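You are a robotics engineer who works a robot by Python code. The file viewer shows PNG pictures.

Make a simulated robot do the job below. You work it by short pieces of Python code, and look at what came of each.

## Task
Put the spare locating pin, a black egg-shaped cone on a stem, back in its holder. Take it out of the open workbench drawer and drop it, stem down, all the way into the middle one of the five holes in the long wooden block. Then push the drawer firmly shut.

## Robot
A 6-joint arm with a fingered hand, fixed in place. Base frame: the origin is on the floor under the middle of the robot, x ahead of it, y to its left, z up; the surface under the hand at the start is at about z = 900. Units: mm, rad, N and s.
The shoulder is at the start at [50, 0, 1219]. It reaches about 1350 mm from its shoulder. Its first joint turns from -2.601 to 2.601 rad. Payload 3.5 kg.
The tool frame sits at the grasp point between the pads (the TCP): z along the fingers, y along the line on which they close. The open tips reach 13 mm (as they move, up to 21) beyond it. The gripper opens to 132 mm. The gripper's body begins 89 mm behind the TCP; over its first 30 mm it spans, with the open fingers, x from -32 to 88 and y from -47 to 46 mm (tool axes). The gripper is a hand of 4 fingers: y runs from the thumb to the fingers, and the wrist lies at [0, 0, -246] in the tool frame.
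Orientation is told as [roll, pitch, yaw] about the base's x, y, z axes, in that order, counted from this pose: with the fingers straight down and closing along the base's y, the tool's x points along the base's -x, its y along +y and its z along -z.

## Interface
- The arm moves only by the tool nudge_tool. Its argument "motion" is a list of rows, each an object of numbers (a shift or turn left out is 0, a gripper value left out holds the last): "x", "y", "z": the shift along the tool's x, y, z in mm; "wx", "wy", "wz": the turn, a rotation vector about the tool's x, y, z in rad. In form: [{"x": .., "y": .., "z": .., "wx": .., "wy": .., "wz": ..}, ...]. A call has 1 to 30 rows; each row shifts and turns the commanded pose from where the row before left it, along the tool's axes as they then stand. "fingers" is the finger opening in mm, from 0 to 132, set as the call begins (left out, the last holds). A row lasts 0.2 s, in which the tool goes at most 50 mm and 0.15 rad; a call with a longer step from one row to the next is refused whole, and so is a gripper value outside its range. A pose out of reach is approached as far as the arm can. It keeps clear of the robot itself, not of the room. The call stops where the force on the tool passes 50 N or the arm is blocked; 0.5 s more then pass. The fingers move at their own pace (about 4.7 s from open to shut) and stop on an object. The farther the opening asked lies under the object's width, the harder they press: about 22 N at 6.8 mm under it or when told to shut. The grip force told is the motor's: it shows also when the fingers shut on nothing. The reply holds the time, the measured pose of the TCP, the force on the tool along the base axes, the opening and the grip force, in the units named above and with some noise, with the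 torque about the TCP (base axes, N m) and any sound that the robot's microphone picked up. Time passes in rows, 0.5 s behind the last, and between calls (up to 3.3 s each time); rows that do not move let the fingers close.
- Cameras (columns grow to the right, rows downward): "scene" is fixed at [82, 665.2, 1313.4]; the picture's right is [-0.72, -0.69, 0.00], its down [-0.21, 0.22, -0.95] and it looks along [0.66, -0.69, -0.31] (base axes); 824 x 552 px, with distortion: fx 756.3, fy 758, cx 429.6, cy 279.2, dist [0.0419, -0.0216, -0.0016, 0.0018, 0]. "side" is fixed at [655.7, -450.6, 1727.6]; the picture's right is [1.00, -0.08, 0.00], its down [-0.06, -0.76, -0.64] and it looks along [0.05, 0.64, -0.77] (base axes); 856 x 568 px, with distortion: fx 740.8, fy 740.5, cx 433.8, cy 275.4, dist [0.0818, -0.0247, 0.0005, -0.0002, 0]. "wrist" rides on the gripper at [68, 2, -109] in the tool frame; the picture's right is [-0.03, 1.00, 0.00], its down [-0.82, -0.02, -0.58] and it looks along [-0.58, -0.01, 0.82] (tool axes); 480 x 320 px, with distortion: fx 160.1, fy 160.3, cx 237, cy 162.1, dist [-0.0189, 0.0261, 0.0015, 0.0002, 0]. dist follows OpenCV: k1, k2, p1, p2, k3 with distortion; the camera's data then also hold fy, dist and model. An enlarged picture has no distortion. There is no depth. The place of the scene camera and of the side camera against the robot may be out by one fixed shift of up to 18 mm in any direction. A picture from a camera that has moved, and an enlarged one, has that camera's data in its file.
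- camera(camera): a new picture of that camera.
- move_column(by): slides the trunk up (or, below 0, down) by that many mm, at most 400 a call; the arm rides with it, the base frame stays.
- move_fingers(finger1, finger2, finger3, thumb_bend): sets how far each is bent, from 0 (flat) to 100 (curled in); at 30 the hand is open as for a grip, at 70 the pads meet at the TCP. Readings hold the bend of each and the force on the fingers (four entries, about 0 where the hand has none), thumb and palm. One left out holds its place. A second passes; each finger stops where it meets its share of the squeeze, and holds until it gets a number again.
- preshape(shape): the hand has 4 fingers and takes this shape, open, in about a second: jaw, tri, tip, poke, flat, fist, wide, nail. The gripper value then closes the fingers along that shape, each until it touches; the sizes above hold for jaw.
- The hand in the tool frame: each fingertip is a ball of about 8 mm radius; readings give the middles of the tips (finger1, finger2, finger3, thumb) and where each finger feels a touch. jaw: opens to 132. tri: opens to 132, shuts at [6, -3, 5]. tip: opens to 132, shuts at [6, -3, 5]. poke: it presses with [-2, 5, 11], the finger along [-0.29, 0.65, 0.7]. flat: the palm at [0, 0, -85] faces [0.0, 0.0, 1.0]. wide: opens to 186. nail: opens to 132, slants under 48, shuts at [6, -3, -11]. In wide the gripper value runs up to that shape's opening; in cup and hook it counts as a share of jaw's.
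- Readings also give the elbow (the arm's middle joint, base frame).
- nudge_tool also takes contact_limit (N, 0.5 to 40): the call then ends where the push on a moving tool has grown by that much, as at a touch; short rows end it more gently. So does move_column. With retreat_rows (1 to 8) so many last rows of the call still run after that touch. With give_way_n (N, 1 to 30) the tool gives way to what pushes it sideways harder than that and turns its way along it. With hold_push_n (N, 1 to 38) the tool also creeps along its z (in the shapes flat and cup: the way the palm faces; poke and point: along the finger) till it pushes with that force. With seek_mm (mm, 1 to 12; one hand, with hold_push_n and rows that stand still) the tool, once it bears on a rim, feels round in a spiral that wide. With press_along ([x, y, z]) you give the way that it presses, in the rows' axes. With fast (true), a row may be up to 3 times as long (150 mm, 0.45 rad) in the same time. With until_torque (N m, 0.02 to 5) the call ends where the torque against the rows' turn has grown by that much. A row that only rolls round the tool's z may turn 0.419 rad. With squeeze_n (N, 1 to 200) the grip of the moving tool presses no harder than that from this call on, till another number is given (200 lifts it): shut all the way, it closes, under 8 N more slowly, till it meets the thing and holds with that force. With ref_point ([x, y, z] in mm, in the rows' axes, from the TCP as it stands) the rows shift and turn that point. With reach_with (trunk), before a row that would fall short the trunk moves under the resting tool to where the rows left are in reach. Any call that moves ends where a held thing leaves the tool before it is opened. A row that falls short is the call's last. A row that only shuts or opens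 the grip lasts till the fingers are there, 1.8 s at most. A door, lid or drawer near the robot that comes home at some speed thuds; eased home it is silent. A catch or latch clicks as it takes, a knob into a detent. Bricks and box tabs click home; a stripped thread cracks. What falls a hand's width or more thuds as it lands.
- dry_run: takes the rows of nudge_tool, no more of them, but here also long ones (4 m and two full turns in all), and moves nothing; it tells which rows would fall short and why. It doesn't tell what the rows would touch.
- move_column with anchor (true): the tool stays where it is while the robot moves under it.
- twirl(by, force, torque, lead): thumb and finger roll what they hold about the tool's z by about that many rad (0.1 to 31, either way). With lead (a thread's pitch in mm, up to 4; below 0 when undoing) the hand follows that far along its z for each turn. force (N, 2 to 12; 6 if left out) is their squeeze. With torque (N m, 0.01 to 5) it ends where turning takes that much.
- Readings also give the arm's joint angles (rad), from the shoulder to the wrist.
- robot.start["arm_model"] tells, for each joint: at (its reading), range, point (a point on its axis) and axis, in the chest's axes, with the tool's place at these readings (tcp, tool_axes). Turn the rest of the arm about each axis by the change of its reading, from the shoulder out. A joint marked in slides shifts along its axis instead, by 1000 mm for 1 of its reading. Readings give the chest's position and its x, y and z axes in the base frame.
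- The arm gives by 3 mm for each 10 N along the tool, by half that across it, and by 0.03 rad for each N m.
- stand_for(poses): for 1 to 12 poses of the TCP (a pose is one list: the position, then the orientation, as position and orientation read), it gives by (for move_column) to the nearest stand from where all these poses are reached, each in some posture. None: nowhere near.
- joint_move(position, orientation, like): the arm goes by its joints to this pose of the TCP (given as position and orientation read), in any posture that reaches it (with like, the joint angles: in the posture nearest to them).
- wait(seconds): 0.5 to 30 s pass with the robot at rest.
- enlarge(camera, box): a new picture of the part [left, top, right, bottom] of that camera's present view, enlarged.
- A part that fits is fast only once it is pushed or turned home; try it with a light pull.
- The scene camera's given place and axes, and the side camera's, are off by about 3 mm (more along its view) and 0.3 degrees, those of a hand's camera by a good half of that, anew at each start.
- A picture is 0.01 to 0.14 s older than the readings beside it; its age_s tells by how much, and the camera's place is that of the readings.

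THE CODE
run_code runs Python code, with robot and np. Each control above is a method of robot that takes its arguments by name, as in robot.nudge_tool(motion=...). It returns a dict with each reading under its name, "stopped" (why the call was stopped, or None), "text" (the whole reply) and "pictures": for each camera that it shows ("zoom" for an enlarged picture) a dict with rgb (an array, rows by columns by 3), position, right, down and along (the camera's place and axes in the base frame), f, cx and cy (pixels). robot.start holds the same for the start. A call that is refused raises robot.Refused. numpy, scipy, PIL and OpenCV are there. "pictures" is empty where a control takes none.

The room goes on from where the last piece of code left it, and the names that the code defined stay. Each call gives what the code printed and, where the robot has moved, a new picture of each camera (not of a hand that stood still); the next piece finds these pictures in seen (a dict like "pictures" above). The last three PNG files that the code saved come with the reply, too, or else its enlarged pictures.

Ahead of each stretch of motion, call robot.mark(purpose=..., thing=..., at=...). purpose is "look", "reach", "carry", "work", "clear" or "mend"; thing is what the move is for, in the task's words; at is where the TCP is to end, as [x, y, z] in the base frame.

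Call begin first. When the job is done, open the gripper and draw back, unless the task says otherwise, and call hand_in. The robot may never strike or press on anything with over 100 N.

Request:
begin()

```text
The code runs in /workdir/runs/start0.
time: 0.0
position: [960.0, 87.7, 972.0]
orientation: [0.0, -0.001, -0.001]
contact_force: [-0.4, 0.2, -0.4]
moment: [-0.01, 0.0, 0.01]
gripper_width: 132.0
finger_force: 0.1
shape: jaw
bend: [30.0, 30.0, 30.0, 30.0]
finger forces: [0.0, 0.1, 0.1, 0.0, 0.0, 0.0]
fingertips: [[17.7, 74.4, 4.3], [-18.7, 74.0, 5.0], [-18.4, -73.7, 5.2], [18.3, -74.5, 4.9]]
joint angles: [-0.096, 0.0, 0.185, 0.25, 0.0, -1.571, -1.475]
elbow: [861.6, 79.6, 1218.2]
trunk travel left (down, up): [-884.0, 86.0]
chest position: [-0.4, 0.5, 1219.5]
chest axes: [[1.0, 0.0, 0.0], [0.0, 1.0, 0.0], [0.0, 0.0, 1.0]]
at 0 s; pictures: scene, wrist, side
```

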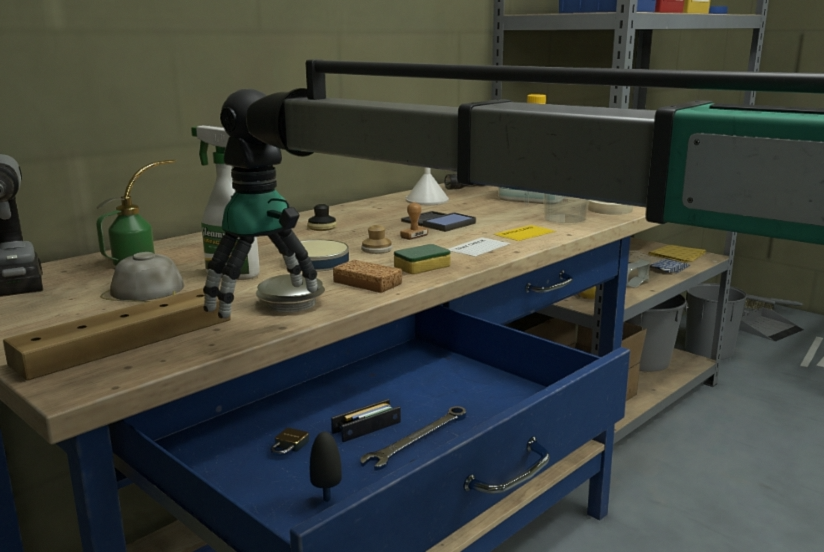

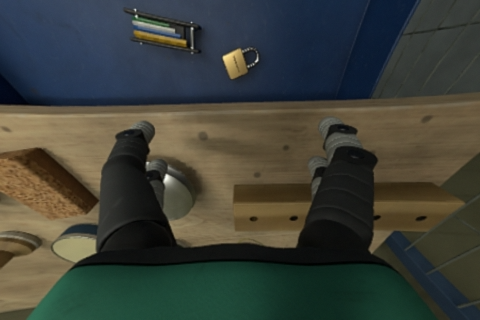

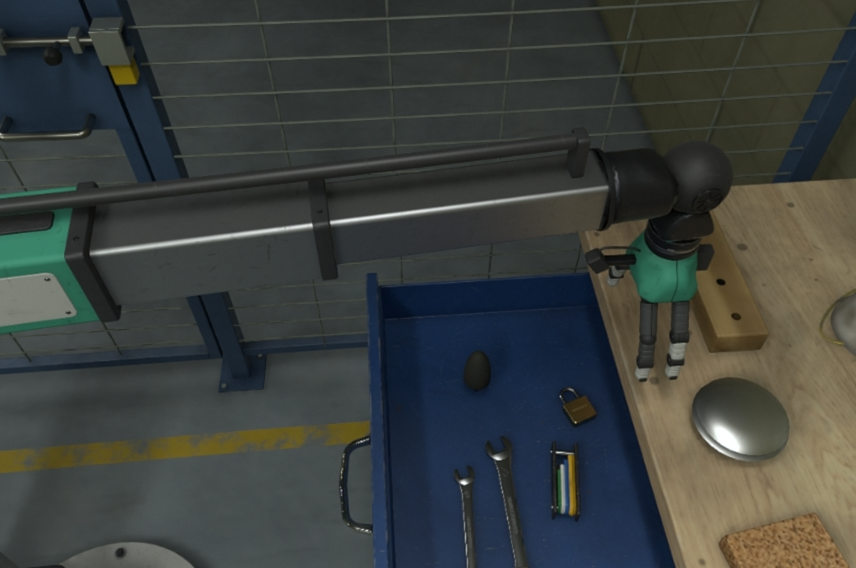

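```python
import json
from PIL import Image
s=robot.start
print({k:v for k,v in s.items() if k not in('pictures','text')})
for k,p in s['pictures'].items():
    print(k,{a:b for a,b in p.items() if a!='rgb'})
def save(p,name):
    Image.fromarray(np.asarray(p['rgb']).astype(np.uint8)).save(name)
z1=robot.enlarge(camera='scene',box=[265,410,385,520])['pictures']['zoom']
z2=robot.enlarge(camera='side',box=[420,320,540,420])['pictures']['zoom']
z3=robot.enlarge(camera='scene',box=[0,260,240,400])['pictures']['zoom']
for z in (z1,z2,z3): print({a:b for a,b in z.items() if a!='rgb'}, z['rgb'].shape)
save(z1,'z1.png');save(z2,'z2.png');save(z3,'z3.png')
```

```text
{'stopped': None, 'time': 0.0, 'position': [960.0, 87.7, 972.0], 'orientation': [0.0, -0.001, -0.001], 'contact_force': [-0.4, 0.2, -0.4], 'moment': [-0.01, 0.0, 0.01], 'gripper_width': 132.0, 'finger_force': 0.1, 'shape': 'jaw', 'bend': [30.0, 30.0, 30.0, 30.0], 'finger forces': [0.0, 0.1, 0.1, 0.0, 0.0, 0.0], 'fingertips': [[17.7, 74.4, 4.3], [-18.7, 74.0, 5.0], [-18.4, -73.7, 5.2], [18.3, -74.5, 4.9]], 'joint angles': [-0.096, 0.0, 0.185, 0.25, 0.0, -1.571, -1.475], 'elbow': [861.6, 79.6, 1218.2], 'trunk travel left (down, up)': [-884.0, 86.0], 'chest position': [-0.4, 0.5, 1219.5], 'chest axes': [[1.0, 0.0, 0.0], [0.0, 1.0, 0.0], [0.0, 0.0, 1.0]], 'arm_model': {'at': [-0.09652, 0.00017, 0.185, 0.25028, 0.0, -1.5708, -1.47428], 'range': [[-2.56563, 2.56563], [0.0, 0.0], [0.0, 0.31416], [0.0, 0.31416], [-2.86234, 2.86234], [-2.00713, 2.00713], [-3.00197, 3.00197]], 'point': [[50.0, 0.0, -110.0], [50.0, 0.0, 0.0], [592.6, 52.5, 0.0], [861.5, 78.6, 0.0], [861.5, 78.6, 0.0], [961.0, 88.2, 0.0], [961.0, 88.2, -65.0]], 'axis': [[0.0, 0.0, -1.0], [0.0, 0.0, 0.0], [0.9954, 0.0964, 0.0], [0.9954, 0.0964, 0.0], [0.9954, 0.0964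, 0.0], [0.0964, -0.9953, 0.0], [0.0, 0.0, -1.0]], 'slides': [False, False, True, True, False, False, False], 'tcp': [961.0, 88.2, -246.3], 'tool_axes': [[-1.0, 0.0, 0.0], [0.0, 1.0, 0.0], [0.0, 0.0, -1.0]]}}
scene {'position': array([  82. ,  665.2, 1313.4]), 'right': array([-0.7211, -0.6929,  0.    ]), 'down': array([-0.2144,  0.2231, -0.9509]), 'along': array([ 0.6589, -0.6857, -0.3094]), 'f': 756.3, 'cx': 429.6, 'cy': 279.2, 'fy': 758.0, 'dist': array([ 0.0419, -0.0216, -0.0016,  0.0018,  0.    ]), 'model': 'radial', 'age_s': 0.078}
wrist {'position': array([ 892.6,   89.4, 1082.5]), 'right': array([2.620e-02, 9.997e-01, 7.000e-04]), 'down': array([ 0.8162, -0.0218,  0.5774]), 'along': array([ 0.5772, -0.0145, -0.8164]), 'f': 160.1, 'cx': 237.0, 'cy': 162.1, 'fy': 160.3, 'dist': array([-0.0189,  0.0261,  0.0015,  0.0002,  0.    ]), 'model': 'radial', 'age_s': 0.081}
side {'position': array([ 655.7, -450.6, 1727.6]), 'right': array([ 0.9966, -0.083 ,  0.    ]), 'down': array([-0.0635, -0.7624, -0.644 ]), 'along': array([ 0.0534,  0.6418, -0.765 ]), 'f': 740.8, 'cx': 433.8, 'cy': 275.4, 'fy': 740.5, 'dist': array([ 0.0818, -0.0247,  0.0005, -0.0002,  0.    ]), 'model': 'radial', 'age_s': 0.106}
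{'position': array([  82. ,  665.2, 1313.4]), 'right': array([-0.7211, -0.6929,  0.    ]), 'down': array([-0.2144,  0.2231, -0.9509]), 'along': array([ 0.6589, -0.6857, -0.3094]), 'f': 3802.1, 'cx': 937.4, 'cy': -655.7, 'age_s': 0.078} (549, 824, 3)
{'position': array([ 655.7, -450.6, 1727.6]), 'right': array([ 0.9966, -0.083 ,  0.    ]), 'down': array([-0.0635, -0.7624, -0.644 ]), 'along': array([ 0.0534,  0.6418, -0.765 ]), 'f': 4228.3, 'cx': 164.8, 'cy': -254.3, 'age_s': 0.106} (569, 856, 3)
{'position': array([  82. ,  665.2, 1313.4]), 'right': array([-0.7211, -0.6929,  0.    ]), 'down': array([-0.2144,  0.2231, -0.9509]), 'along': array([ 0.6589, -0.6857, -0.3094]), 'f': 2631.2, 'cx': 1482.5, 'cy': 98.3, 'age_s': 0.078} (549, 824, 3)
at 0 s; pictures: z1.png, z2.png, z3.png
```

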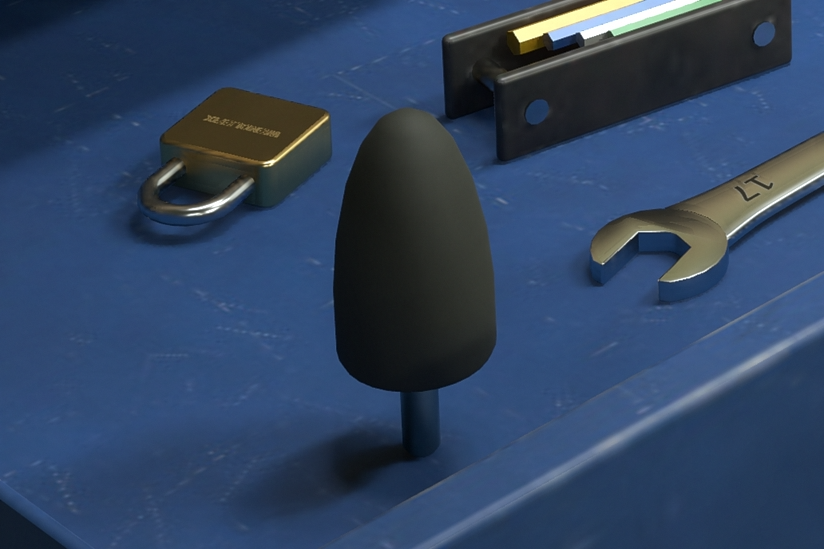

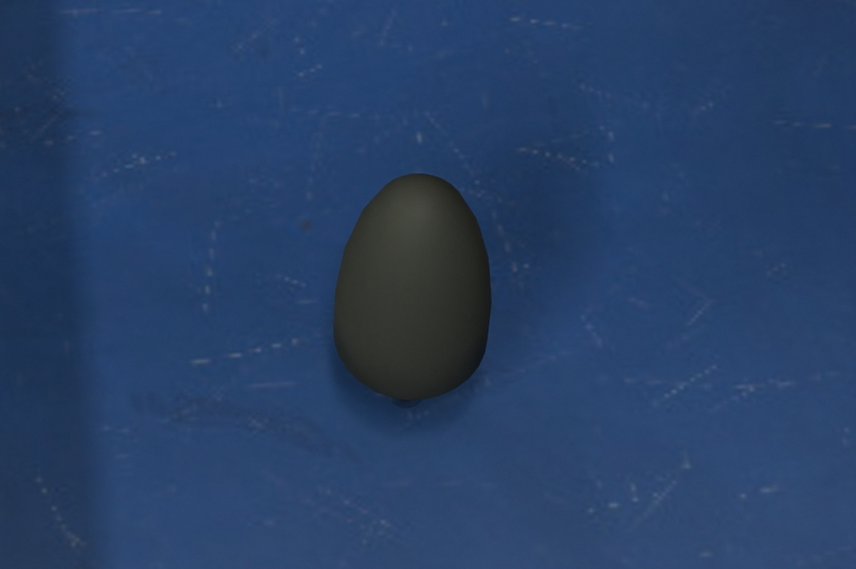

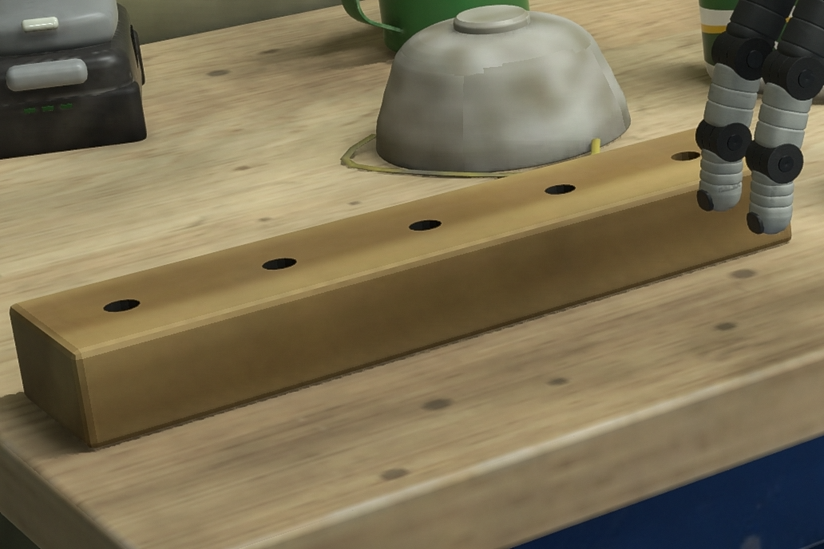

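```python
import cv2
from scipy.spatial.transform import Rotation as Rot
from scipy.optimize import least_squares
def ray(p,u,v):
    fy=p.get('fy',p['f'])
    if 'dist' in p:
        K=np.array([[p['f'],0,p['cx']],[0,fy,p['cy']],[0,0,1]])
        x,y=cv2.undistortPoints(np.array([[[u,v]]],float),K,np.array(p['dist'],float))[0,0]
    else:
        x=(u-p['cx'])/p['f'];y=(v-p['cy'])/fy
    d=x*np.array(p['right'])+y*np.array(p['down'])+np.array(p['along'])
    return np.array(p['position'],float),d/np.linalg.norm(d)
def proj(p,X):
    X=np.atleast_2d(np.array(X,float))-np.array(p['position'])
    c=np.stack([X@p['right'],X@p['down'],X@p['along']],1)
    fy=p.get('fy',p['f'])
    K=np.array([[p['f'],0,p['cx']],[0,fy,p['cy']],[0,0,1]])
    d=np.array(p.get('dist',np.zeros(5)),float)
    return cv2.projectPoints(c,np.zeros(3),np.zeros(3),K,d)[0].reshape(-1,2).squeeze()
def tri(*rs):
    A=np.zeros((3,3));b=np.zeros(3)
    for o,d in rs:
        M=np.eye(3)-np.outer(d,d);A+=M;b+=M@o
    X=np.linalg.solve(A,b)
    return X.round(1),[round(float(np.linalg.norm(np.cross(X-o,d))),2) for o,d in rs]
def onz(r,z):
    o,d=r;return (o+d*(z-o[2])/d[2]).round(1)
print('top',tri(ray(z1,410,110),ray(z2,419,176)))
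print('foot',tri(ray(z1,421,449),ray(z2,405,392)))
z4=robot.enlarge(camera='side',box=[570,210,810,400])['pictures']['zoom']
z5=robot.enlarge(camera='scene',box=[185,225,335,335])['pictures']['zoom']
z6=robot.enlarge(camera='wrist',box=[220,130,480,280])['pictures']['zoom']
for z in (z4,z5,z6): print({a:b for a,b in z.items() if a!='rgb'}, z['rgb'].shape)
save(z4,'z1.png');save(z5,'z2.png');save(z6,'z3.png')
```

```text
top (array([767.9, 146.7, 836.5]), [3.21, 3.21])
foot (array([769.4, 145.9, 735.7]), [1.91, 1.91])
{'position': array([ 655.7, -450.6, 1727.6]), 'right': array([ 0.9966, -0.083 ,  0.    ]), 'down': array([-0.0635, -0.7624, -0.644 ]), 'along': array([ 0.0534,  0.6418, -0.765 ]), 'f': 2225.3, 'cx': -330.3, 'cy': 195.9, 'age_s': 0.106} (569, 856, 3)
{'position': array([  82. ,  665.2, 1313.4]), 'right': array([-0.7211, -0.6929,  0.    ]), 'down': array([-0.2144,  0.2231, -0.9509]), 'along': array([ 0.6589, -0.6857, -0.3094]), 'f': 3787.8, 'cx': 1259.7, 'cy': 270.4, 'age_s': 0.078} (549, 824, 3)
{'position': array([ 892.6,   89.4, 1082.5]), 'right': array([2.620e-02, 9.997e-01, 7.000e-04]), 'down': array([ 0.8162, -0.0218,  0.5774]), 'along': array([ 0.5772, -0.0145, -0.8164]), 'f': 315.1, 'cx': 33.3, 'cy': 75.9, 'age_s': 0.081} (320, 480, 3)
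at 0 s; pictures: z1.png, z2.png, z3.png
```

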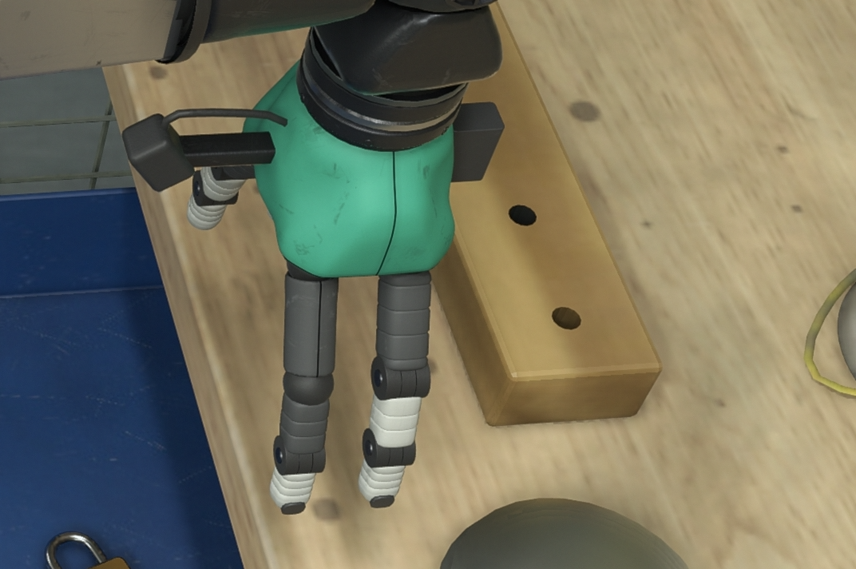

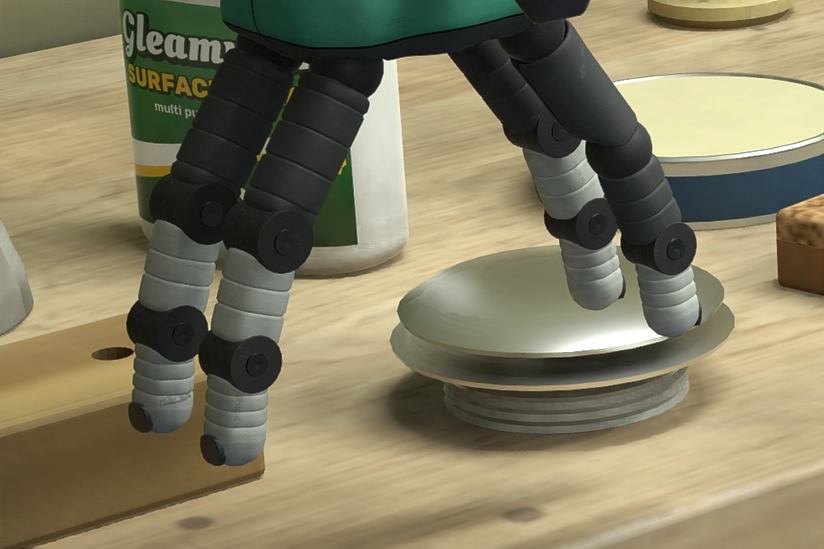

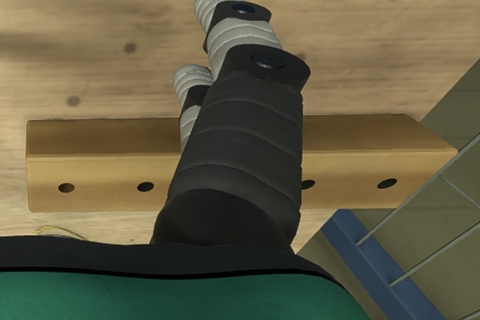

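```python
R0=np.diag([-1.,1,-1])
def Rof(o): return Rot.from_euler('xyz',o).as_matrix()@R0
def tips(r): return np.array(r['position'])+np.array(r['fingertips'])@Rof(r['orientation']).T
T=tips(s);print(T)
print(proj(z4,T));print(proj(z5,T));print(proj(z6,T)); print(proj(s['pictures']['wrist'],T))
print('f1',tri(ray(z5,235,439),ray(z4,205,213)))
print('f3',tri(ray(z5,594,284),ray(z4,380,486)))
print('th',tri(ray(z5,670,312),ray(z4,292,493)))
print('h1',tri(ray(z5,112,353),ray(z4,566,318)), tri(ray(z5,112,353),ray(z6,66,188)),tri(ray(z4,566,318),ray(z6,66,188)))
print('h2',tri(ray(z3,560,189),ray(z4,522,215)), tri(ray(z3,560,189),ray(z6,145,187)),tri(ray(z4,522,215),ray(z6,145,187)))
```

```text
[[942.37871768 162.11765849 967.68230215]
 [978.77898128 161.68125801 967.0187025 ]
 [978.33148161  13.98163166 966.8184026 ]
 [941.63041831  13.21833234 967.08170245]]
[[197.64690812 204.99768816]
 [277.94488575 201.49793102]
 [371.4006613  481.71209717]
 [282.66922378 489.38075835]]
[[249.08179697 389.51820584]
 [178.60590552 360.32634378]
 [613.87649188 244.26509335]
 [691.43664865 268.8863925 ]]
[[ 225.13858399    5.17583363]
 [ 197.35140576   80.49437909]
 [-125.81536853   86.38072228]
 [-157.73654216   12.27688155]]
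[[334.11870567 126.35722244]
 [320.11574519 164.49560838]
 [156.42403185 167.47618411]
 [140.3578306  129.96775311]]
f1 (array([948. , 166. , 954.4]), [1.93, 1.93])
f3 (array([985.5,  18.2, 954.4]), [1.25, 1.25])
th (array([948.7,  18. , 954. ]), [1.41, 1.41])
h1 (array([1105.5,  114.2,  927.6]), [1.53, 1.53]) (array([1114.3,  109.5,  924.7]), [1.91, 1.91]) (array([1101.7,  109.2,  936.1]), [0.42, 0.42])
h2 (array([1105.3,  174.1,  927.7]), [1.67, 1.67]) (array([1110.4,  171.8,  926.9]), [2.6, 2.6]) (array([1102. ,  169.1,  935.9]), [0.23, 0.23])
at 0 s; pictures: none, as the robot has not moved
```

```python
def zoom(cam,u,v,w=137):
    h=w*2/3
    W,H={'scene':(824,552),'side':(856,568),'wrist':(480,320)}[cam]
    l=min(max(u-w/2,0),W-w);t=min(max(v-h/2,0),H-h)
    return robot.enlarge(camera=cam,box=[int(l),int(t),int(l+w),int(t+h)])['pictures']['zoom']
SC=s['pictures']['scene'];SD=s['pictures']['side'];W0=s['pictures']['wrist']
a1=zoom('scene',265,295,130);a2=zoom('side',657,360,100);a3=zoom('side',625,275,100)
for z in (a1,a2,a3): print(z['f'],z['cx'],z['cy'])
save(a1,'z1.png');save(a2,'z2.png');save(a3,'z3.png')
```

```text
4786.4 1452.4 178.0
6296.0 -1452.4 -425.1
6303.7 -1189.2 292.2
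at 0 s; pictures: z1.png, z2.png, z3.png
```

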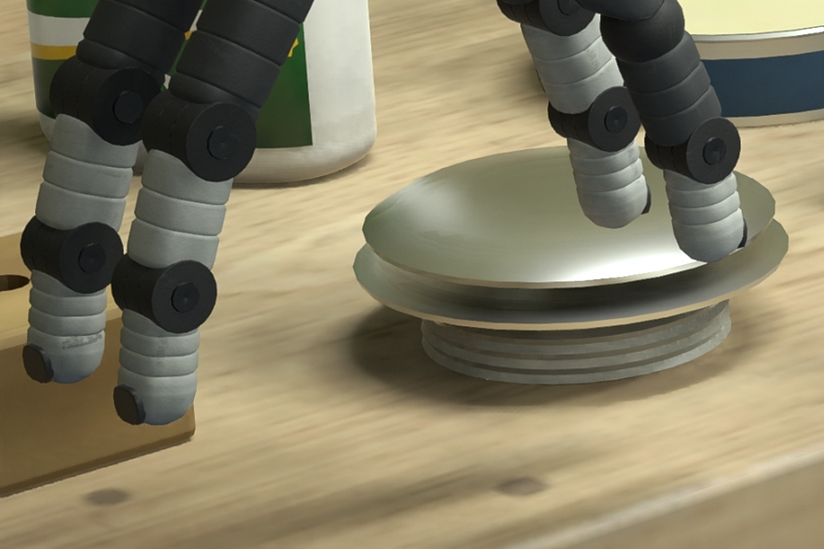

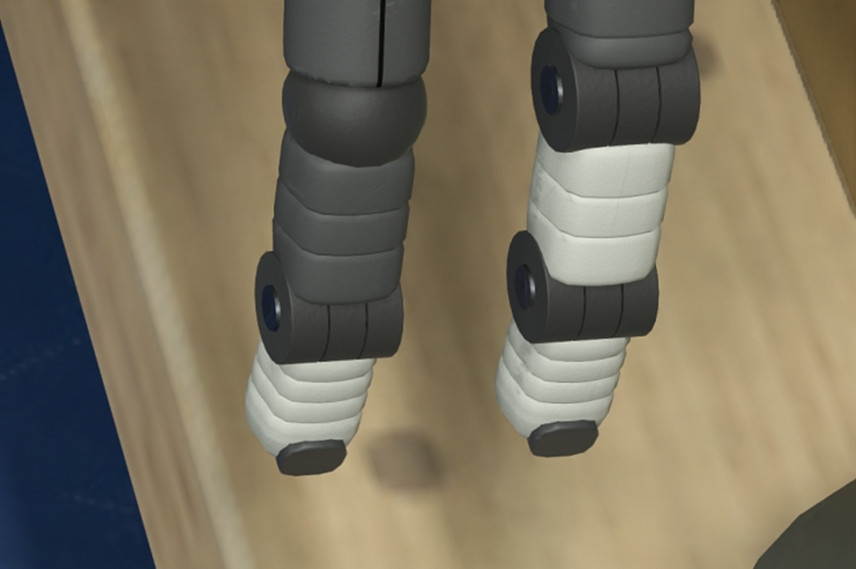

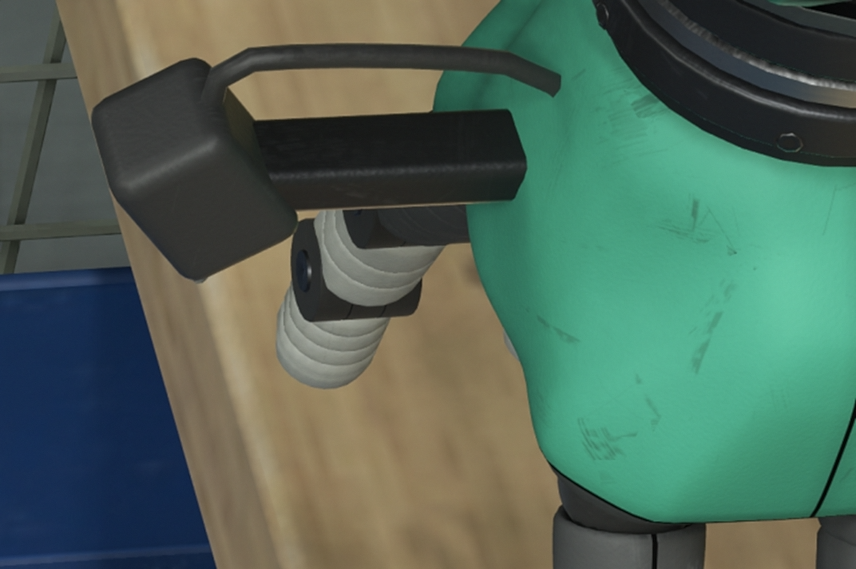

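```python
b1=zoom('scene',510,465,200);b2=zoom('side',400,470,240);b3=zoom('side',728,305,140)
for z in (b1,b2,b3): print(z['f'],z['cx'],z['cy'])
save(b1,'z1.png');save(b2,'z2.png');save(b3,'z3.png')
```

```text
3125.4 81.4 -487.4
2654.7 548.1 -406.8
4564.7 -1360.4 106.5
at 0 s; pictures: z1.png, z2.png, z3.png
```

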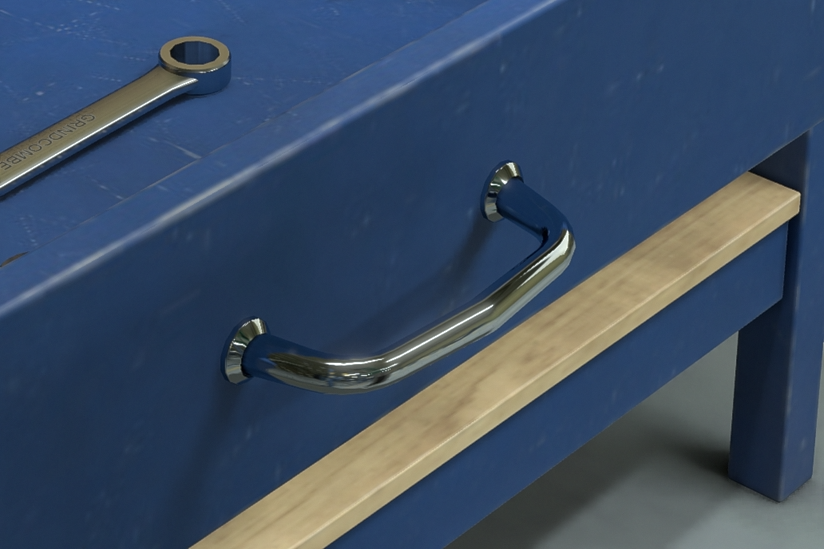

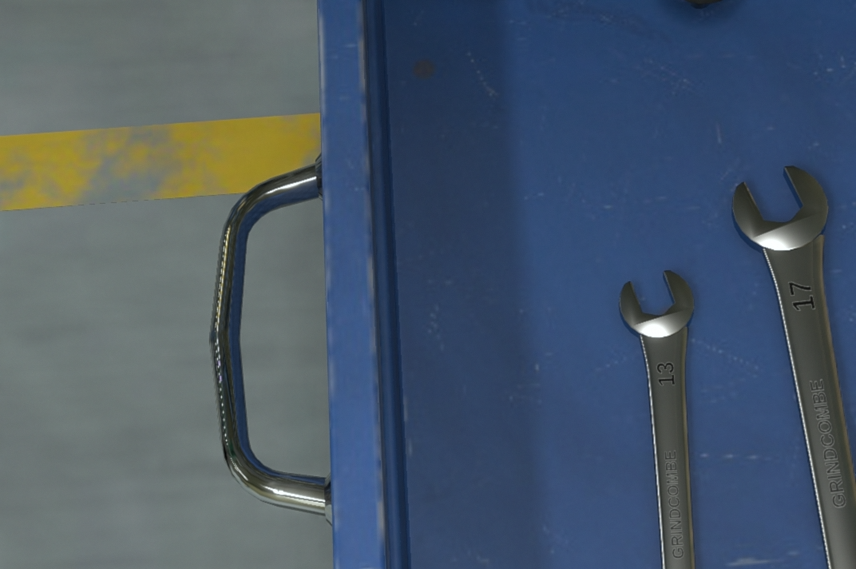

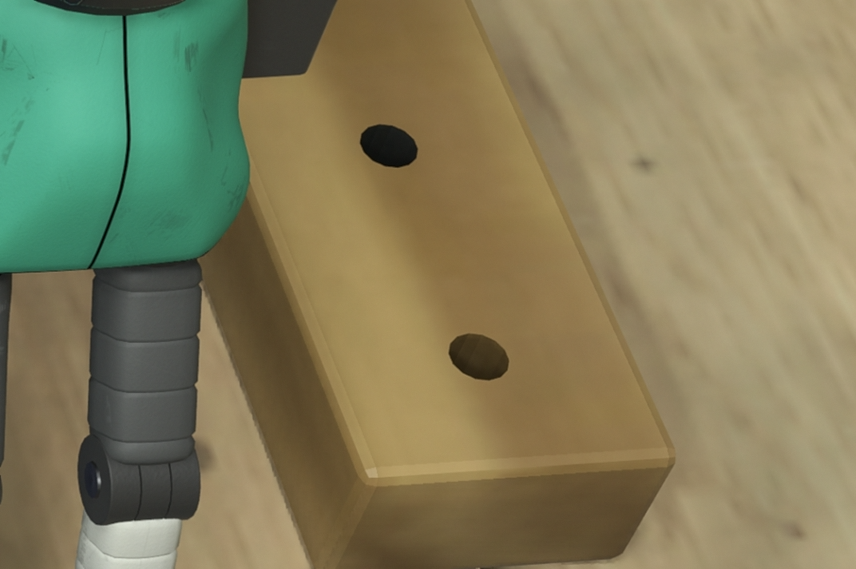

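```python
c1=zoom('scene',345,440,170);c2=zoom('side',545,450,220);c3=zoom('wrist',195,50,160)
for z in (c1,c2,c3): print(z['f'],z['cx'],z['cy'])
save(c1,'z1.png');save(c2,'z2.png');
Image.fromarray(c3['rgb']).resize((960,640),Image.LANCZOS).save('z3.png')
```

```text
3670.8 822.3 -500.6
2890.7 -2.5 -389.5
479.1 365.7 485.0
at 0 s; pictures: z1.png, z2.png, z3.png
```

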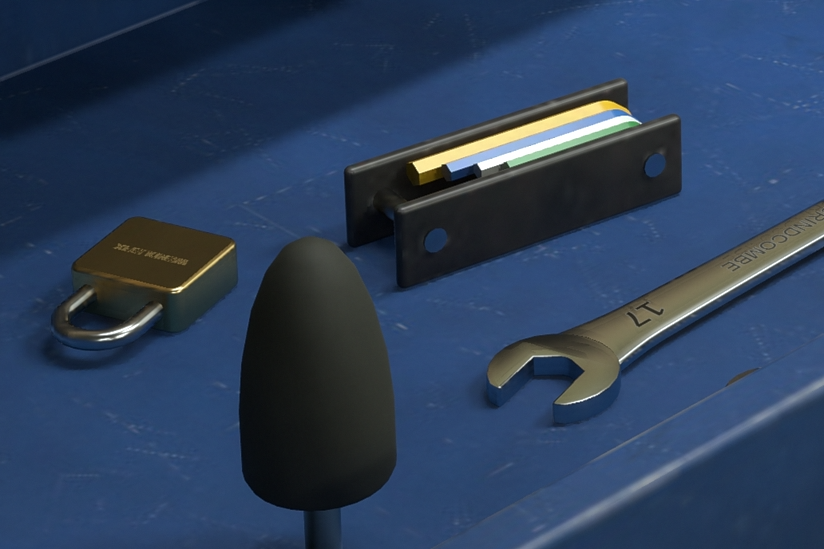

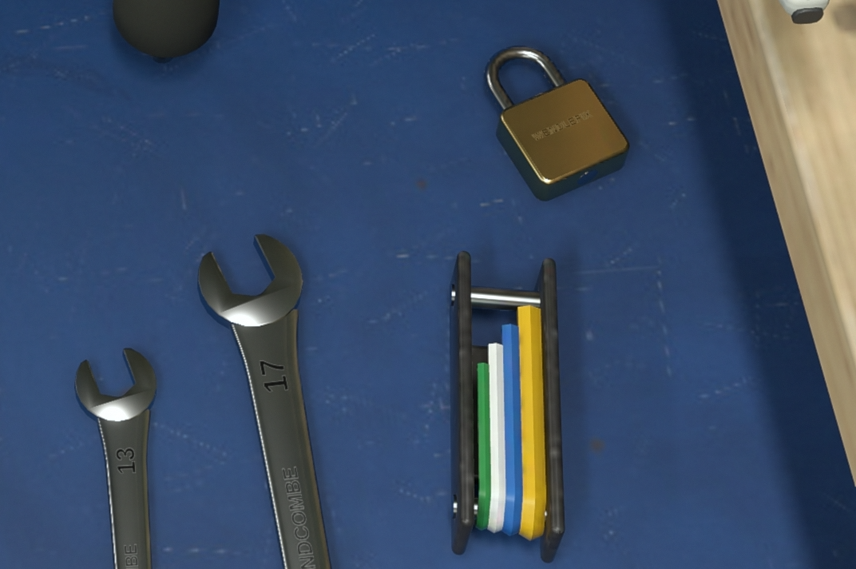

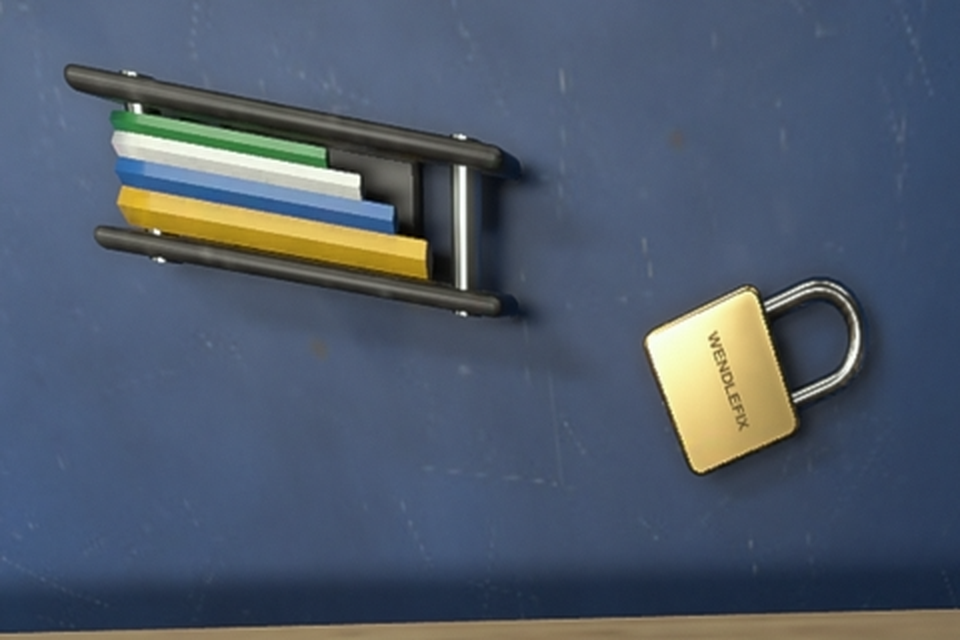

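```python
# observation: (cam, pic, u, v, sigma_px[, toolR for wrist])
known=[]  # (X, cam,pic,u,v, sigma_mm)
known+= [(T[0],'scene',a1,158,389,1.),(T[1],'scene',a1,68,348,1.),(T[2],'scene',a1,613,196,1.),(T[3],'scene',a1,709,229,1.),
         (T[3],'side',a2,303,406,1.),(T[2],'side',a2,553,388,1.),(T[0],'side',a3,326,340,1.)]
ties={
 'h1':[('scene',z5,112,353),('side',b3,478.5,356.5),('wrist',z6,66,188)],
 'h2':[('scene',z3,560,189),('side',b3,388.5,145.5),('wrist',z6,145,186.5)],
 'h5':[('scene',z3,121.5,305.5),('wrist',z6,386.5,183.5)],
 'lock':[('scene',c1,152,254),('side',c2,561,127),('wrist',c3,728/2,381/2)],
 'riv1':[('scene',c1,436,240),('side',c2,453,295),('wrist',c3,460/2,135/2)],
 'riv2':[('scene',c1,655,165),('side',c2,455,508),('wrist',c3,130/2,72/2)],
 'n17':[('scene',c1,645,314),('side',c2,274,376)],
 'hdl1':[('scene',b1,244,350),('side',b2,322,176)],
 'hdl2':[('scene',b1,501,191),('side',b2,331,499)],
 'knot':[('side',a2,405,462),('scene',a1,523,487)],
}
def campic(cam,p,x):
    q={k:v for k,v in p.items() if k!='rgb'}
    A=np.array([p['right'],p['down'],p['along']],float).T
    i={'scene':3,'side':9,'wrist':15}[cam]
    sh=A@x[i:i+3]+(x[:3] if cam!='wrist' else 0)
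    A2=A@Rot.from_rotvec(x[i+3:i+6]).as_matrix()
    q['position']=np.array(p['position'])+sh;q['right'],q['down'],q['along']=A2.T
    return q
def rres(cam,p,u,v,X,x):
    q=campic(cam,p,x);o,d=ray(q,u,v);e=(X-o)-d*((X-o)@d)
    a=np.cross(d,q['down']);a/=np.linalg.norm(a);b=np.cross(d,a)
    return np.array([e@a,e@b])
def bundle(verbose=True):
    names=list(ties)
    x0=np.concatenate([np.zeros(21)]+[tri(*[ray(o[1],o[2],o[3]) for o in ties[n]])[0] for n in names])
    sig=np.array([12]*3+([2,2,4]+[0.0035]*3)*2+[1.2,1.2,2]+[0.0025]*3)
    def f(x):
        r=[x[:21]/sig]
        for X,c,p,u,v,sg in known: r.append(rres(c,p,u,v,X,x)/sg)
        for i,n in enumerate(names):
            for c,p,u,v in ties[n]: r.append(rres(c,p,u,v,x[21+3*i:24+3*i],x)/0.5)
        return np.concatenate(r)
    sol=least_squares(f,x0,x_scale=np.concatenate([sig,np.ones(3*len(names))]),loss='soft_l1',f_scale=2)
    x=sol.x;P={n:x[21+3*i:24+3*i] for i,n in enumerate(names)}
    if verbose:
        print((x[:21]).round(4))
        for X,c,p,u,v,sg in known: print(c,rres(c,p,u,v,X,x).round(1),end='; ')
        print()
        for n in names: print(n,P[n].round(1),[rres(c,p,u,v,P[n],x).round(1).tolist() for c,p,u,v in ties[n]])
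    return x[:21],P
np.set_printoptions(suppress=True,linewidth=160)
CX,P=bundle()
def cray(cam,p,u,v): return ray(campic(cam,p,CX),u,v)
def cproj(cam,p,X): return proj(campic(cam,p,CX),X)
print('top',tri(cray('scene',z1,410,112),cray('side',z2,419,186)))
print('foot',tri(cray('scene',z1,421,449),cray('side',z2,405,392)))
zt=P['h2'][2]
for uv in [(686,156),(560,189),(425,225),(279,263.5),(121.5,305.5)]: print(onz(cray('scene',z3,*uv),zt))
```

```text
[-6.7693 -3.5759 12.138  -0.3511 -0.8304 -2.1707  0.0005 -0.0002  0.0004 -0.2187  0.8381  0.556  -0.0008  0.0009  0.0021  0.3294  0.5093 -3.4444 -0.0009
  0.0004 -0.0007]
scene [0.9 0.9]; scene [0.4 0.2]; scene [-0.2 -0.1]; scene [-0.4  0.1]; side [ 0.1 -0.9]; side [ 0.5 -0.4]; side [0.1 1. ]; 
h1 [1100.   109.6  939.4] [[-0.3, -0.3], [-0.1, 0.2], [-0.1, -0.2]]
h2 [1100.1  169.6  939.2] [[-0.2, -0.3], [-0.0, 0.0], [-0.2, -0.3]]
h5 [1100.6  350.1  939.2] [[0.0, 0.1], [0.0, 0.1]]
lock [911.8  87.9 761.2] [[0.3, -0.2], [-0.2, 0.3], [0.6, 0.4]]
riv1 [856.7  21.4 761. ] [[0.2, 0.3], [0.3, -0.4], [-0.2, -0.1]]
riv2 [842.7 -58.7 760.9] [[-0.0, 0.2], [0.0, -0.1], [-0.2, 0.0]]
n17 [787.4  -1.2 753.8] [[0.4, 0.2], [0.3, -0.3]]
hdl1 [602.1  43.8 799.5] [[-0.1, -0.0], [-0.1, 0.1]]
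hdl2 [601.8 -84.4 799.5] [[-0.5, -0.1], [-0.4, 0.3]]
knot [980.7  43.7 899.7] [[0.0, -0.1], [0.1, 0.0]]
top (array([762.7, 141. , 846.5]), [1.26, 1.26])
foot (array([763.8, 141.4, 747.2]), [0.8, 0.8])
[1100.7  109.2  939.2]
[1101.   169.4  939.2]
[1100.7  229.7  939.2]
[1100.8  289.9  939.2]
[1100.4  350.2  939.2]
at 0 s; pictures: none, as the robot has not moved
```

```python
d1=zoom('scene',325,467,125)
save(d1,'z1.png')
def mask_pin(p):
    im=p['rgb'].astype(float)
    im=cv2.GaussianBlur(im,(0,0),1.2)
    m=((im[...,2]-im[...,0])<22).astype(np.uint8)
    return m
def comp(m,u,v):
    n,l=cv2.connectedComponents(m);return (l==l[v,u])
m=comp(mask_pin(z1),410,250)
q=campic('scene',z1,CX)
ax=np.array([763.3,141.2])
def onplane(r,ax):
    o,d=r;n=np.array([*(ax-o[:2]),0]);n/=np.linalg.norm(n)
    t=(np.array([*ax,0])-o)@n/(d@n);return o+t*d
for v in range(112,392,14):
    us=np.where(m[v])[0]
    if len(us)==0: continue
    A=onplane(ray(q,us[0]-.5,v),ax);B=onplane(ray(q,us[-1]+.5,v),ax)
    print(v,us[0],us[-1],((A+B)/2).round(1),np.linalg.norm(A-B).round(1))
A=onplane(ray(q,401.5,420),ax);B=onplane(ray(q,440,420),ax);print('stem',((A+B)/2).round(1),np.linalg.norm(A-B))
print('hole',np.linalg.norm(onz(cray('side',b3,449,356.5),zt)-onz(cray('side',b3,508,356.5),zt)))
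m2=comp(mask_pin(z2),410,280)
q2=campic('side',z2,CX)
for v in range(180,400,30):
    us=np.where(m2[v])[0]
    A=onplane(ray(q2,us[0]-.5,v),ax);B=onplane(ray(q2,us[-1]+.5,v),ax)
    print(v,us[0],us[-1],((A+B)/2).round(1),np.linalg.norm(A-B).round(1))
print('front top corner',tri(cray('scene',SC,297,537),cray('side',SD,367,274)))
print('front top corner in',tri(cray('scene',SC,291,529),cray('side',SD,377,274)))
e1=zoom('side',480,310,260);save(e1,'z2.png')
e2=zoom('scene',230,470,260);save(e2,'z3.png')
```

```text
112 392 426 [762.5 140.1 845.6] 8.8
126 374 443 [762.6 140.3 841.6] 17.6
140 364 453 [762.7 140.4 837.7] 22.6
154 358 460 [762.8 140.5 833.7] 25.9
168 353 467 [762.7 140.4 829.6] 29.0
182 347 472 [762.9 140.6 825.6] 31.8
196 345 477 [762.7 140.5 821.6] 33.6
210 342 481 [762.8 140.5 817.5] 35.4
224 339 485 [762.8 140.5 813.5] 37.2
238 337 487 [762.9 140.7 809.4] 38.3
252 336 489 [762.9 140.7 805.3] 39.1
266 336 491 [762.9 140.6 801.3] 39.7
280 335 493 [762.9 140.7 797.2] 40.5
294 335 493 [763.  140.8 793.1] 40.6
308 336 494 [763.  140.8 788.9] 40.6
322 337 494 [763.  140.8 784.8] 40.4
336 338 494 [763.  140.8 780.7] 40.2
350 339 491 [763.3 141.2 776.6] 39.2
364 344 481 [763.8 141.8 772.5] 35.4
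378 358 461 [764.4 142.6 768.4] 26.7
stem [763.  140.8 755.6] 9.944103202787923
hole 12.847178678604841
180 393 443 [763.1 141.2 850.4] 13.0
210 364 470 [763.5 141.2 836.9] 27.5
240 349 482 [763.7 141.1 823.1] 34.7
270 340 488 [763.9 141.1 809.1] 39.0
300 335 490 [764.1 141.  794.8] 41.3
330 334 486 [764.1 141.  780.1] 40.9
360 342 479 [764.9 140.9 765.3] 37.3
390 374 449 [765.9 140.7 750.2] 20.8
front top corner (array([607.6, 297.5, 854.8]), [0.15, 0.15])
front top corner in (array([622.5, 294.8, 855.5]), [1.06, 1.06])
at 0 s; pictures: z1.png, z2.png, z3.png
```

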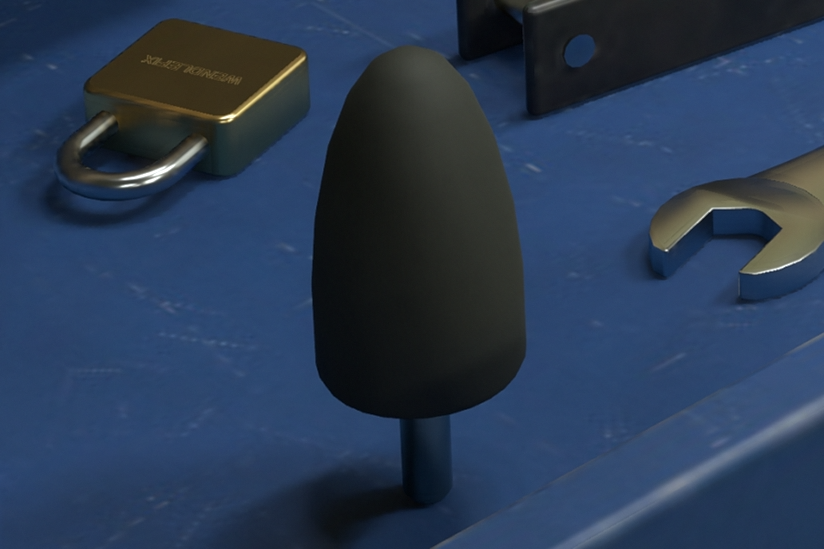

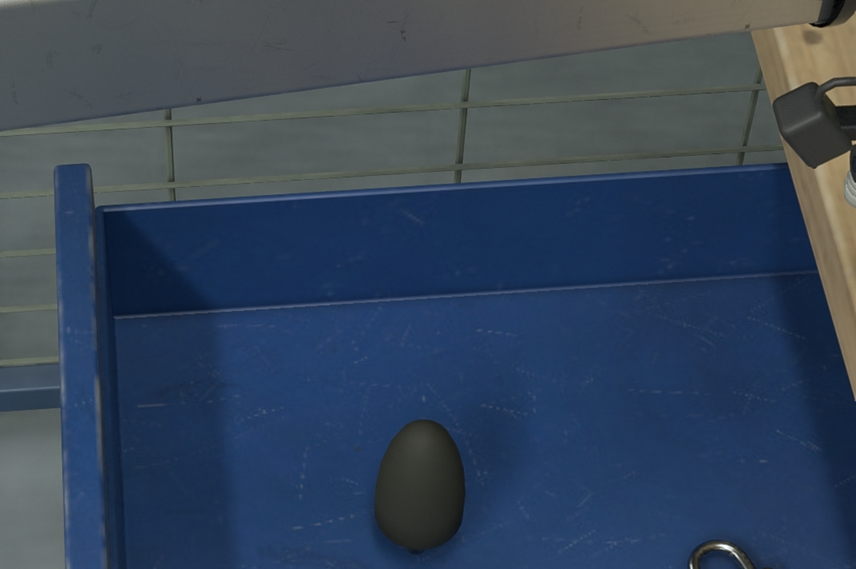

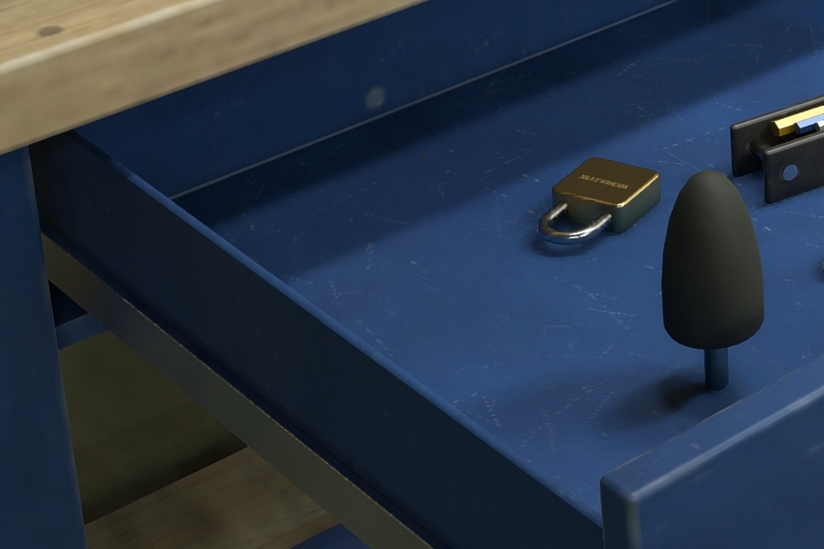

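```python
r=robot.dry_run(motion=[{'x':196,'y':53},{'z':172}])
print(r['text'])
print(robot.stand_for(poses=[[763.6,140.6,800,0,0,0]])['text'])
print(robot.stand_for(poses=[[1100,230,1010,0,0,0],[1100,230,960,0,0,0]])['text'])
print('bench edge',onz(cray('side',SD,584,232),900),onz(cray('side',SD,686,565),900),onz(cray('scene',SC,52,419),900))
print('closed drawer front neighbour', )
f1=zoom('scene',530,290,240);save(f1,'z1.png')
f2=zoom('scene',100,450,200);save(f2,'z2.png')
```

```text
would fall short: row 2 (row 2: the arm can't take that pose from this posture; short by 172.0 mm and 0.0 rad; no clear posture reaches the last pose from here; with reach_with the robot looks for a place from which the rows are in reach)
fingertips at the last pose, as now bent (base frame): [[747.0, 215.0, 796.0], [783.0, 215.0, 796.0], [783.0, 67.0, 796.0], [747.0, 67.0, 796.0]]
by: None
by: None
bench edge [947.5 315.6 900. ] [ 948.4 -189.1  900. ] [938.  397.2 900. ]
closed drawer front neighbour
at 0 s; pictures: scene, wrist, side, z1.png, z2.png
```

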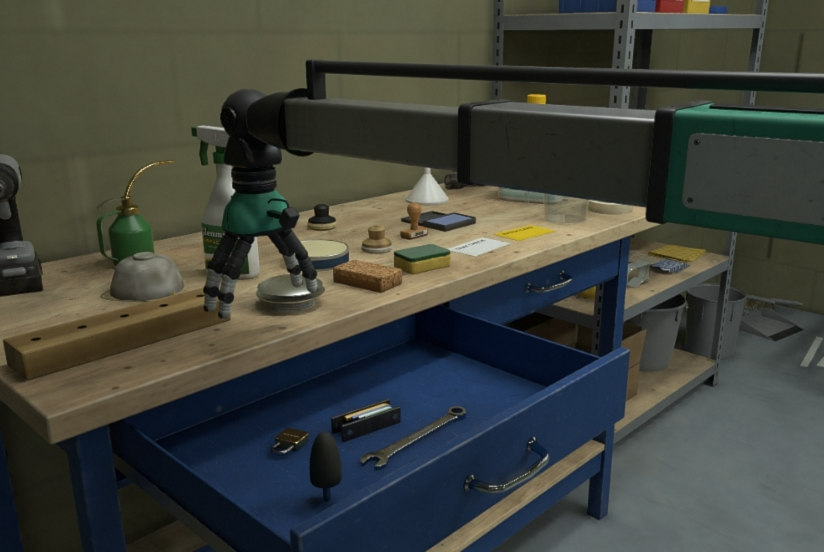

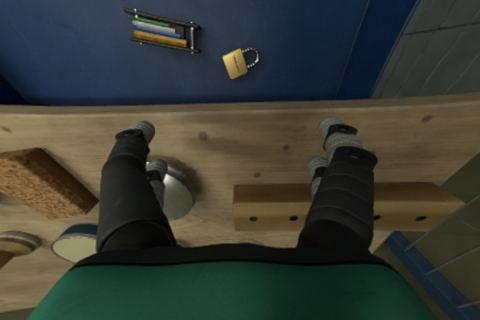

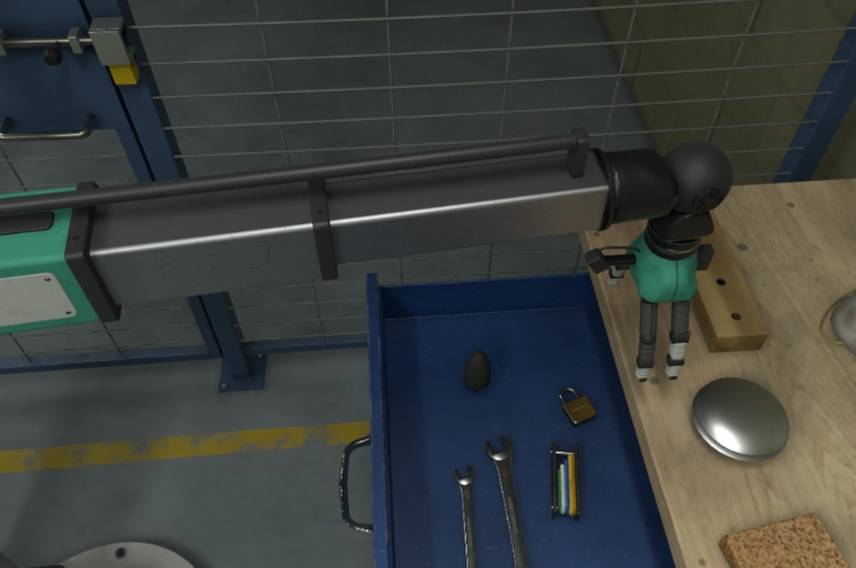

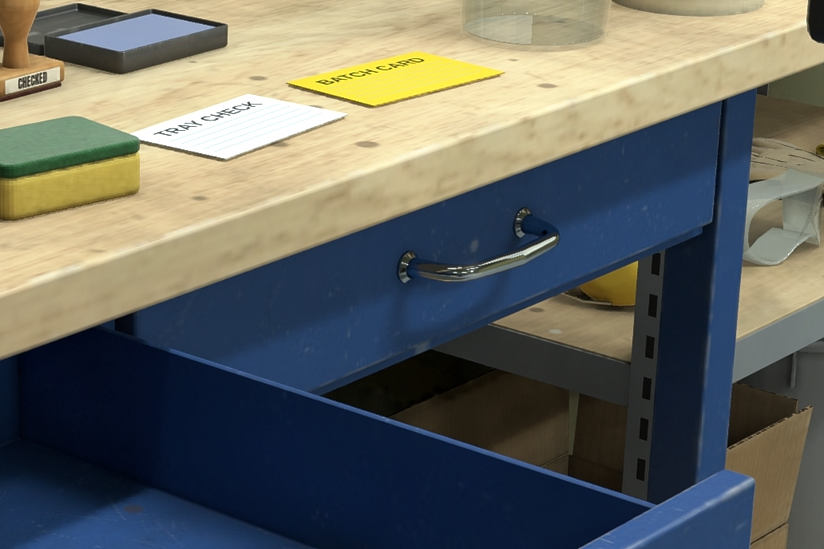

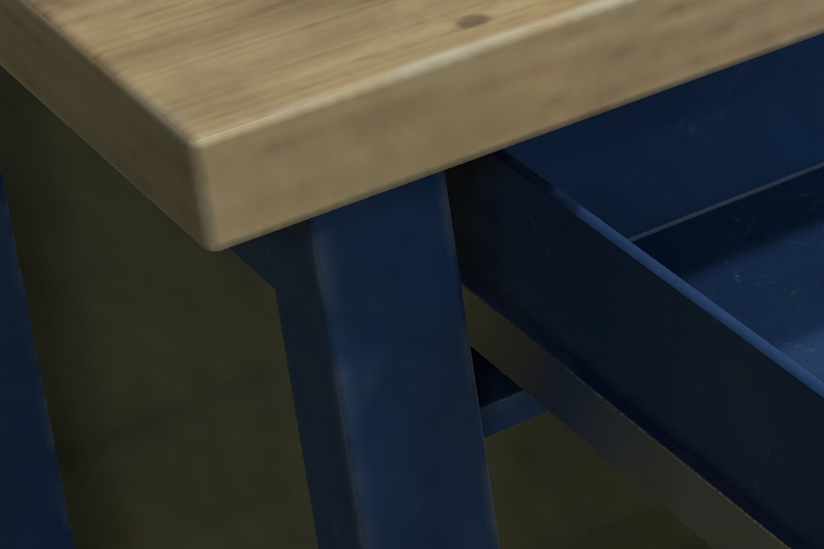

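```python
for m in ([{'z':5}],[{'z':20}],[{'z':40}],[{'z':-30}],[{'z':10}]*8,[{'x':-140,'y':142}],[{'x':460,'y':-100}]):
    print(m,robot.dry_run(motion=m)['text'])
print('neigh handle',onz(cray('scene',f1,407,267),799.5),onz(cray('scene',f1,522,222),799.5))
print('bench corner',onz(cray('scene',f2,198,146),899))
print('front right corner',onz(cray('scene',f1,752,480),855))
```

```text
[{'z': 5}] would fall short: row 1 (row 1: the arm can't take that pose from this posture; short by 5.0 mm and 0.0 rad; no clear posture reaches the last pose from here; with reach_with the robot looks for a place from which the rows are in reach)
fingertips at the last pose, as now bent (base frame): [[943.0, 162.0, 963.0], [979.0, 162.0, 963.0], [979.0, 14.0, 963.0], [943.0, 14.0, 963.0]]
[{'z': 20}] would fall short: row 1 (row 1: the arm can't take that pose from this posture; short by 20.0 mm and 0.0 rad; no clear posture reaches the last pose from here; with reach_with the robot looks for a place from which the rows are in reach)
fingertips at the last pose, as now bent (base frame): [[943.0, 162.0, 948.0], [979.0, 162.0, 948.0], [979.0, 14.0, 948.0], [943.0, 14.0, 948.0]]
[{'z': 40}] would fall short: row 1 (row 1: the arm can't take that pose from this posture; short by 40.0 mm and 0.0 rad; no clear posture reaches the last pose from here; with reach_with the robot looks for a place from which the rows are in reach)
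fingertips at the last pose, as now bent (base frame): [[943.0, 162.0, 928.0], [979.0, 162.0, 928.0], [979.0, 14.0, 928.0], [943.0, 14.0, 928.0]]
[{'z': -30}] would fall short: row 1 (row 1: the arm can't take that pose from this posture; short by 30.0 mm and 0.0 rad; no clear posture reaches the last pose from here; with reach_with the robot looks for a place from which the rows are in reach)
fingertips at the last pose, as now bent (base frame): [[943.0, 162.0, 998.0], [979.0, 162.0, 998.0], [979.0, 14.0, 998.0], [943.0, 14.0, 998.0]]
[{'z': 10}, {'z': 10}, {'z': 10}, {'z': 10}, {'z': 10}, {'z': 10}, {'z': 10}, {'z': 10}] would fall short: row 1, 2, 3, 4, 5, 6, 7, 8 (row 1: the arm can't take that pose from this posture; short by 10.0 mm and 0.0 rad; no clear posture reaches the last pose from here; with reach_with the robot looks for a place from which the rows are in reach)
fingertips at the last pose, as now bent (base frame): [[943.0, 162.0, 888.0], [979.0, 162.0, 888.0], [979.0, 14.0, 888.0], [943.0, 14.0, 888.0]]
[{'x': -140, 'y': 142}] every row is in reach
fingertips at the last pose, as now bent (base frame): [[1083.0, 304.0, 968.0], [1119.0, 304.0, 968.0], [1119.0, 156.0, 968.0], [1083.0, 156.0, 968.0]]
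[{'x': 460, 'y': -100}] would fall short: row 1 (row 1: joint 2, 3 at its end (1 is at the shoulder); short by 37.0 mm and 0.0 rad; no clear posture reaches the last pose from here; with reach_with the robot looks for a place from which the rows are in reach)
fingertips at the last pose, as now bent (base frame): [[483.0, 62.0, 968.0], [519.0, 62.0, 968.0], [519.0, -86.0, 968.0], [483.0, -86.0, 968.0]]
neigh handle [1002.6 -612.2  799.5] [1003.9 -741.2  799.5]
bench corner [944.6 399.2 899. ]
front right corner [ 608.1 -341.9  855. ]
at 0 s; pictures: scene, wrist, side
```

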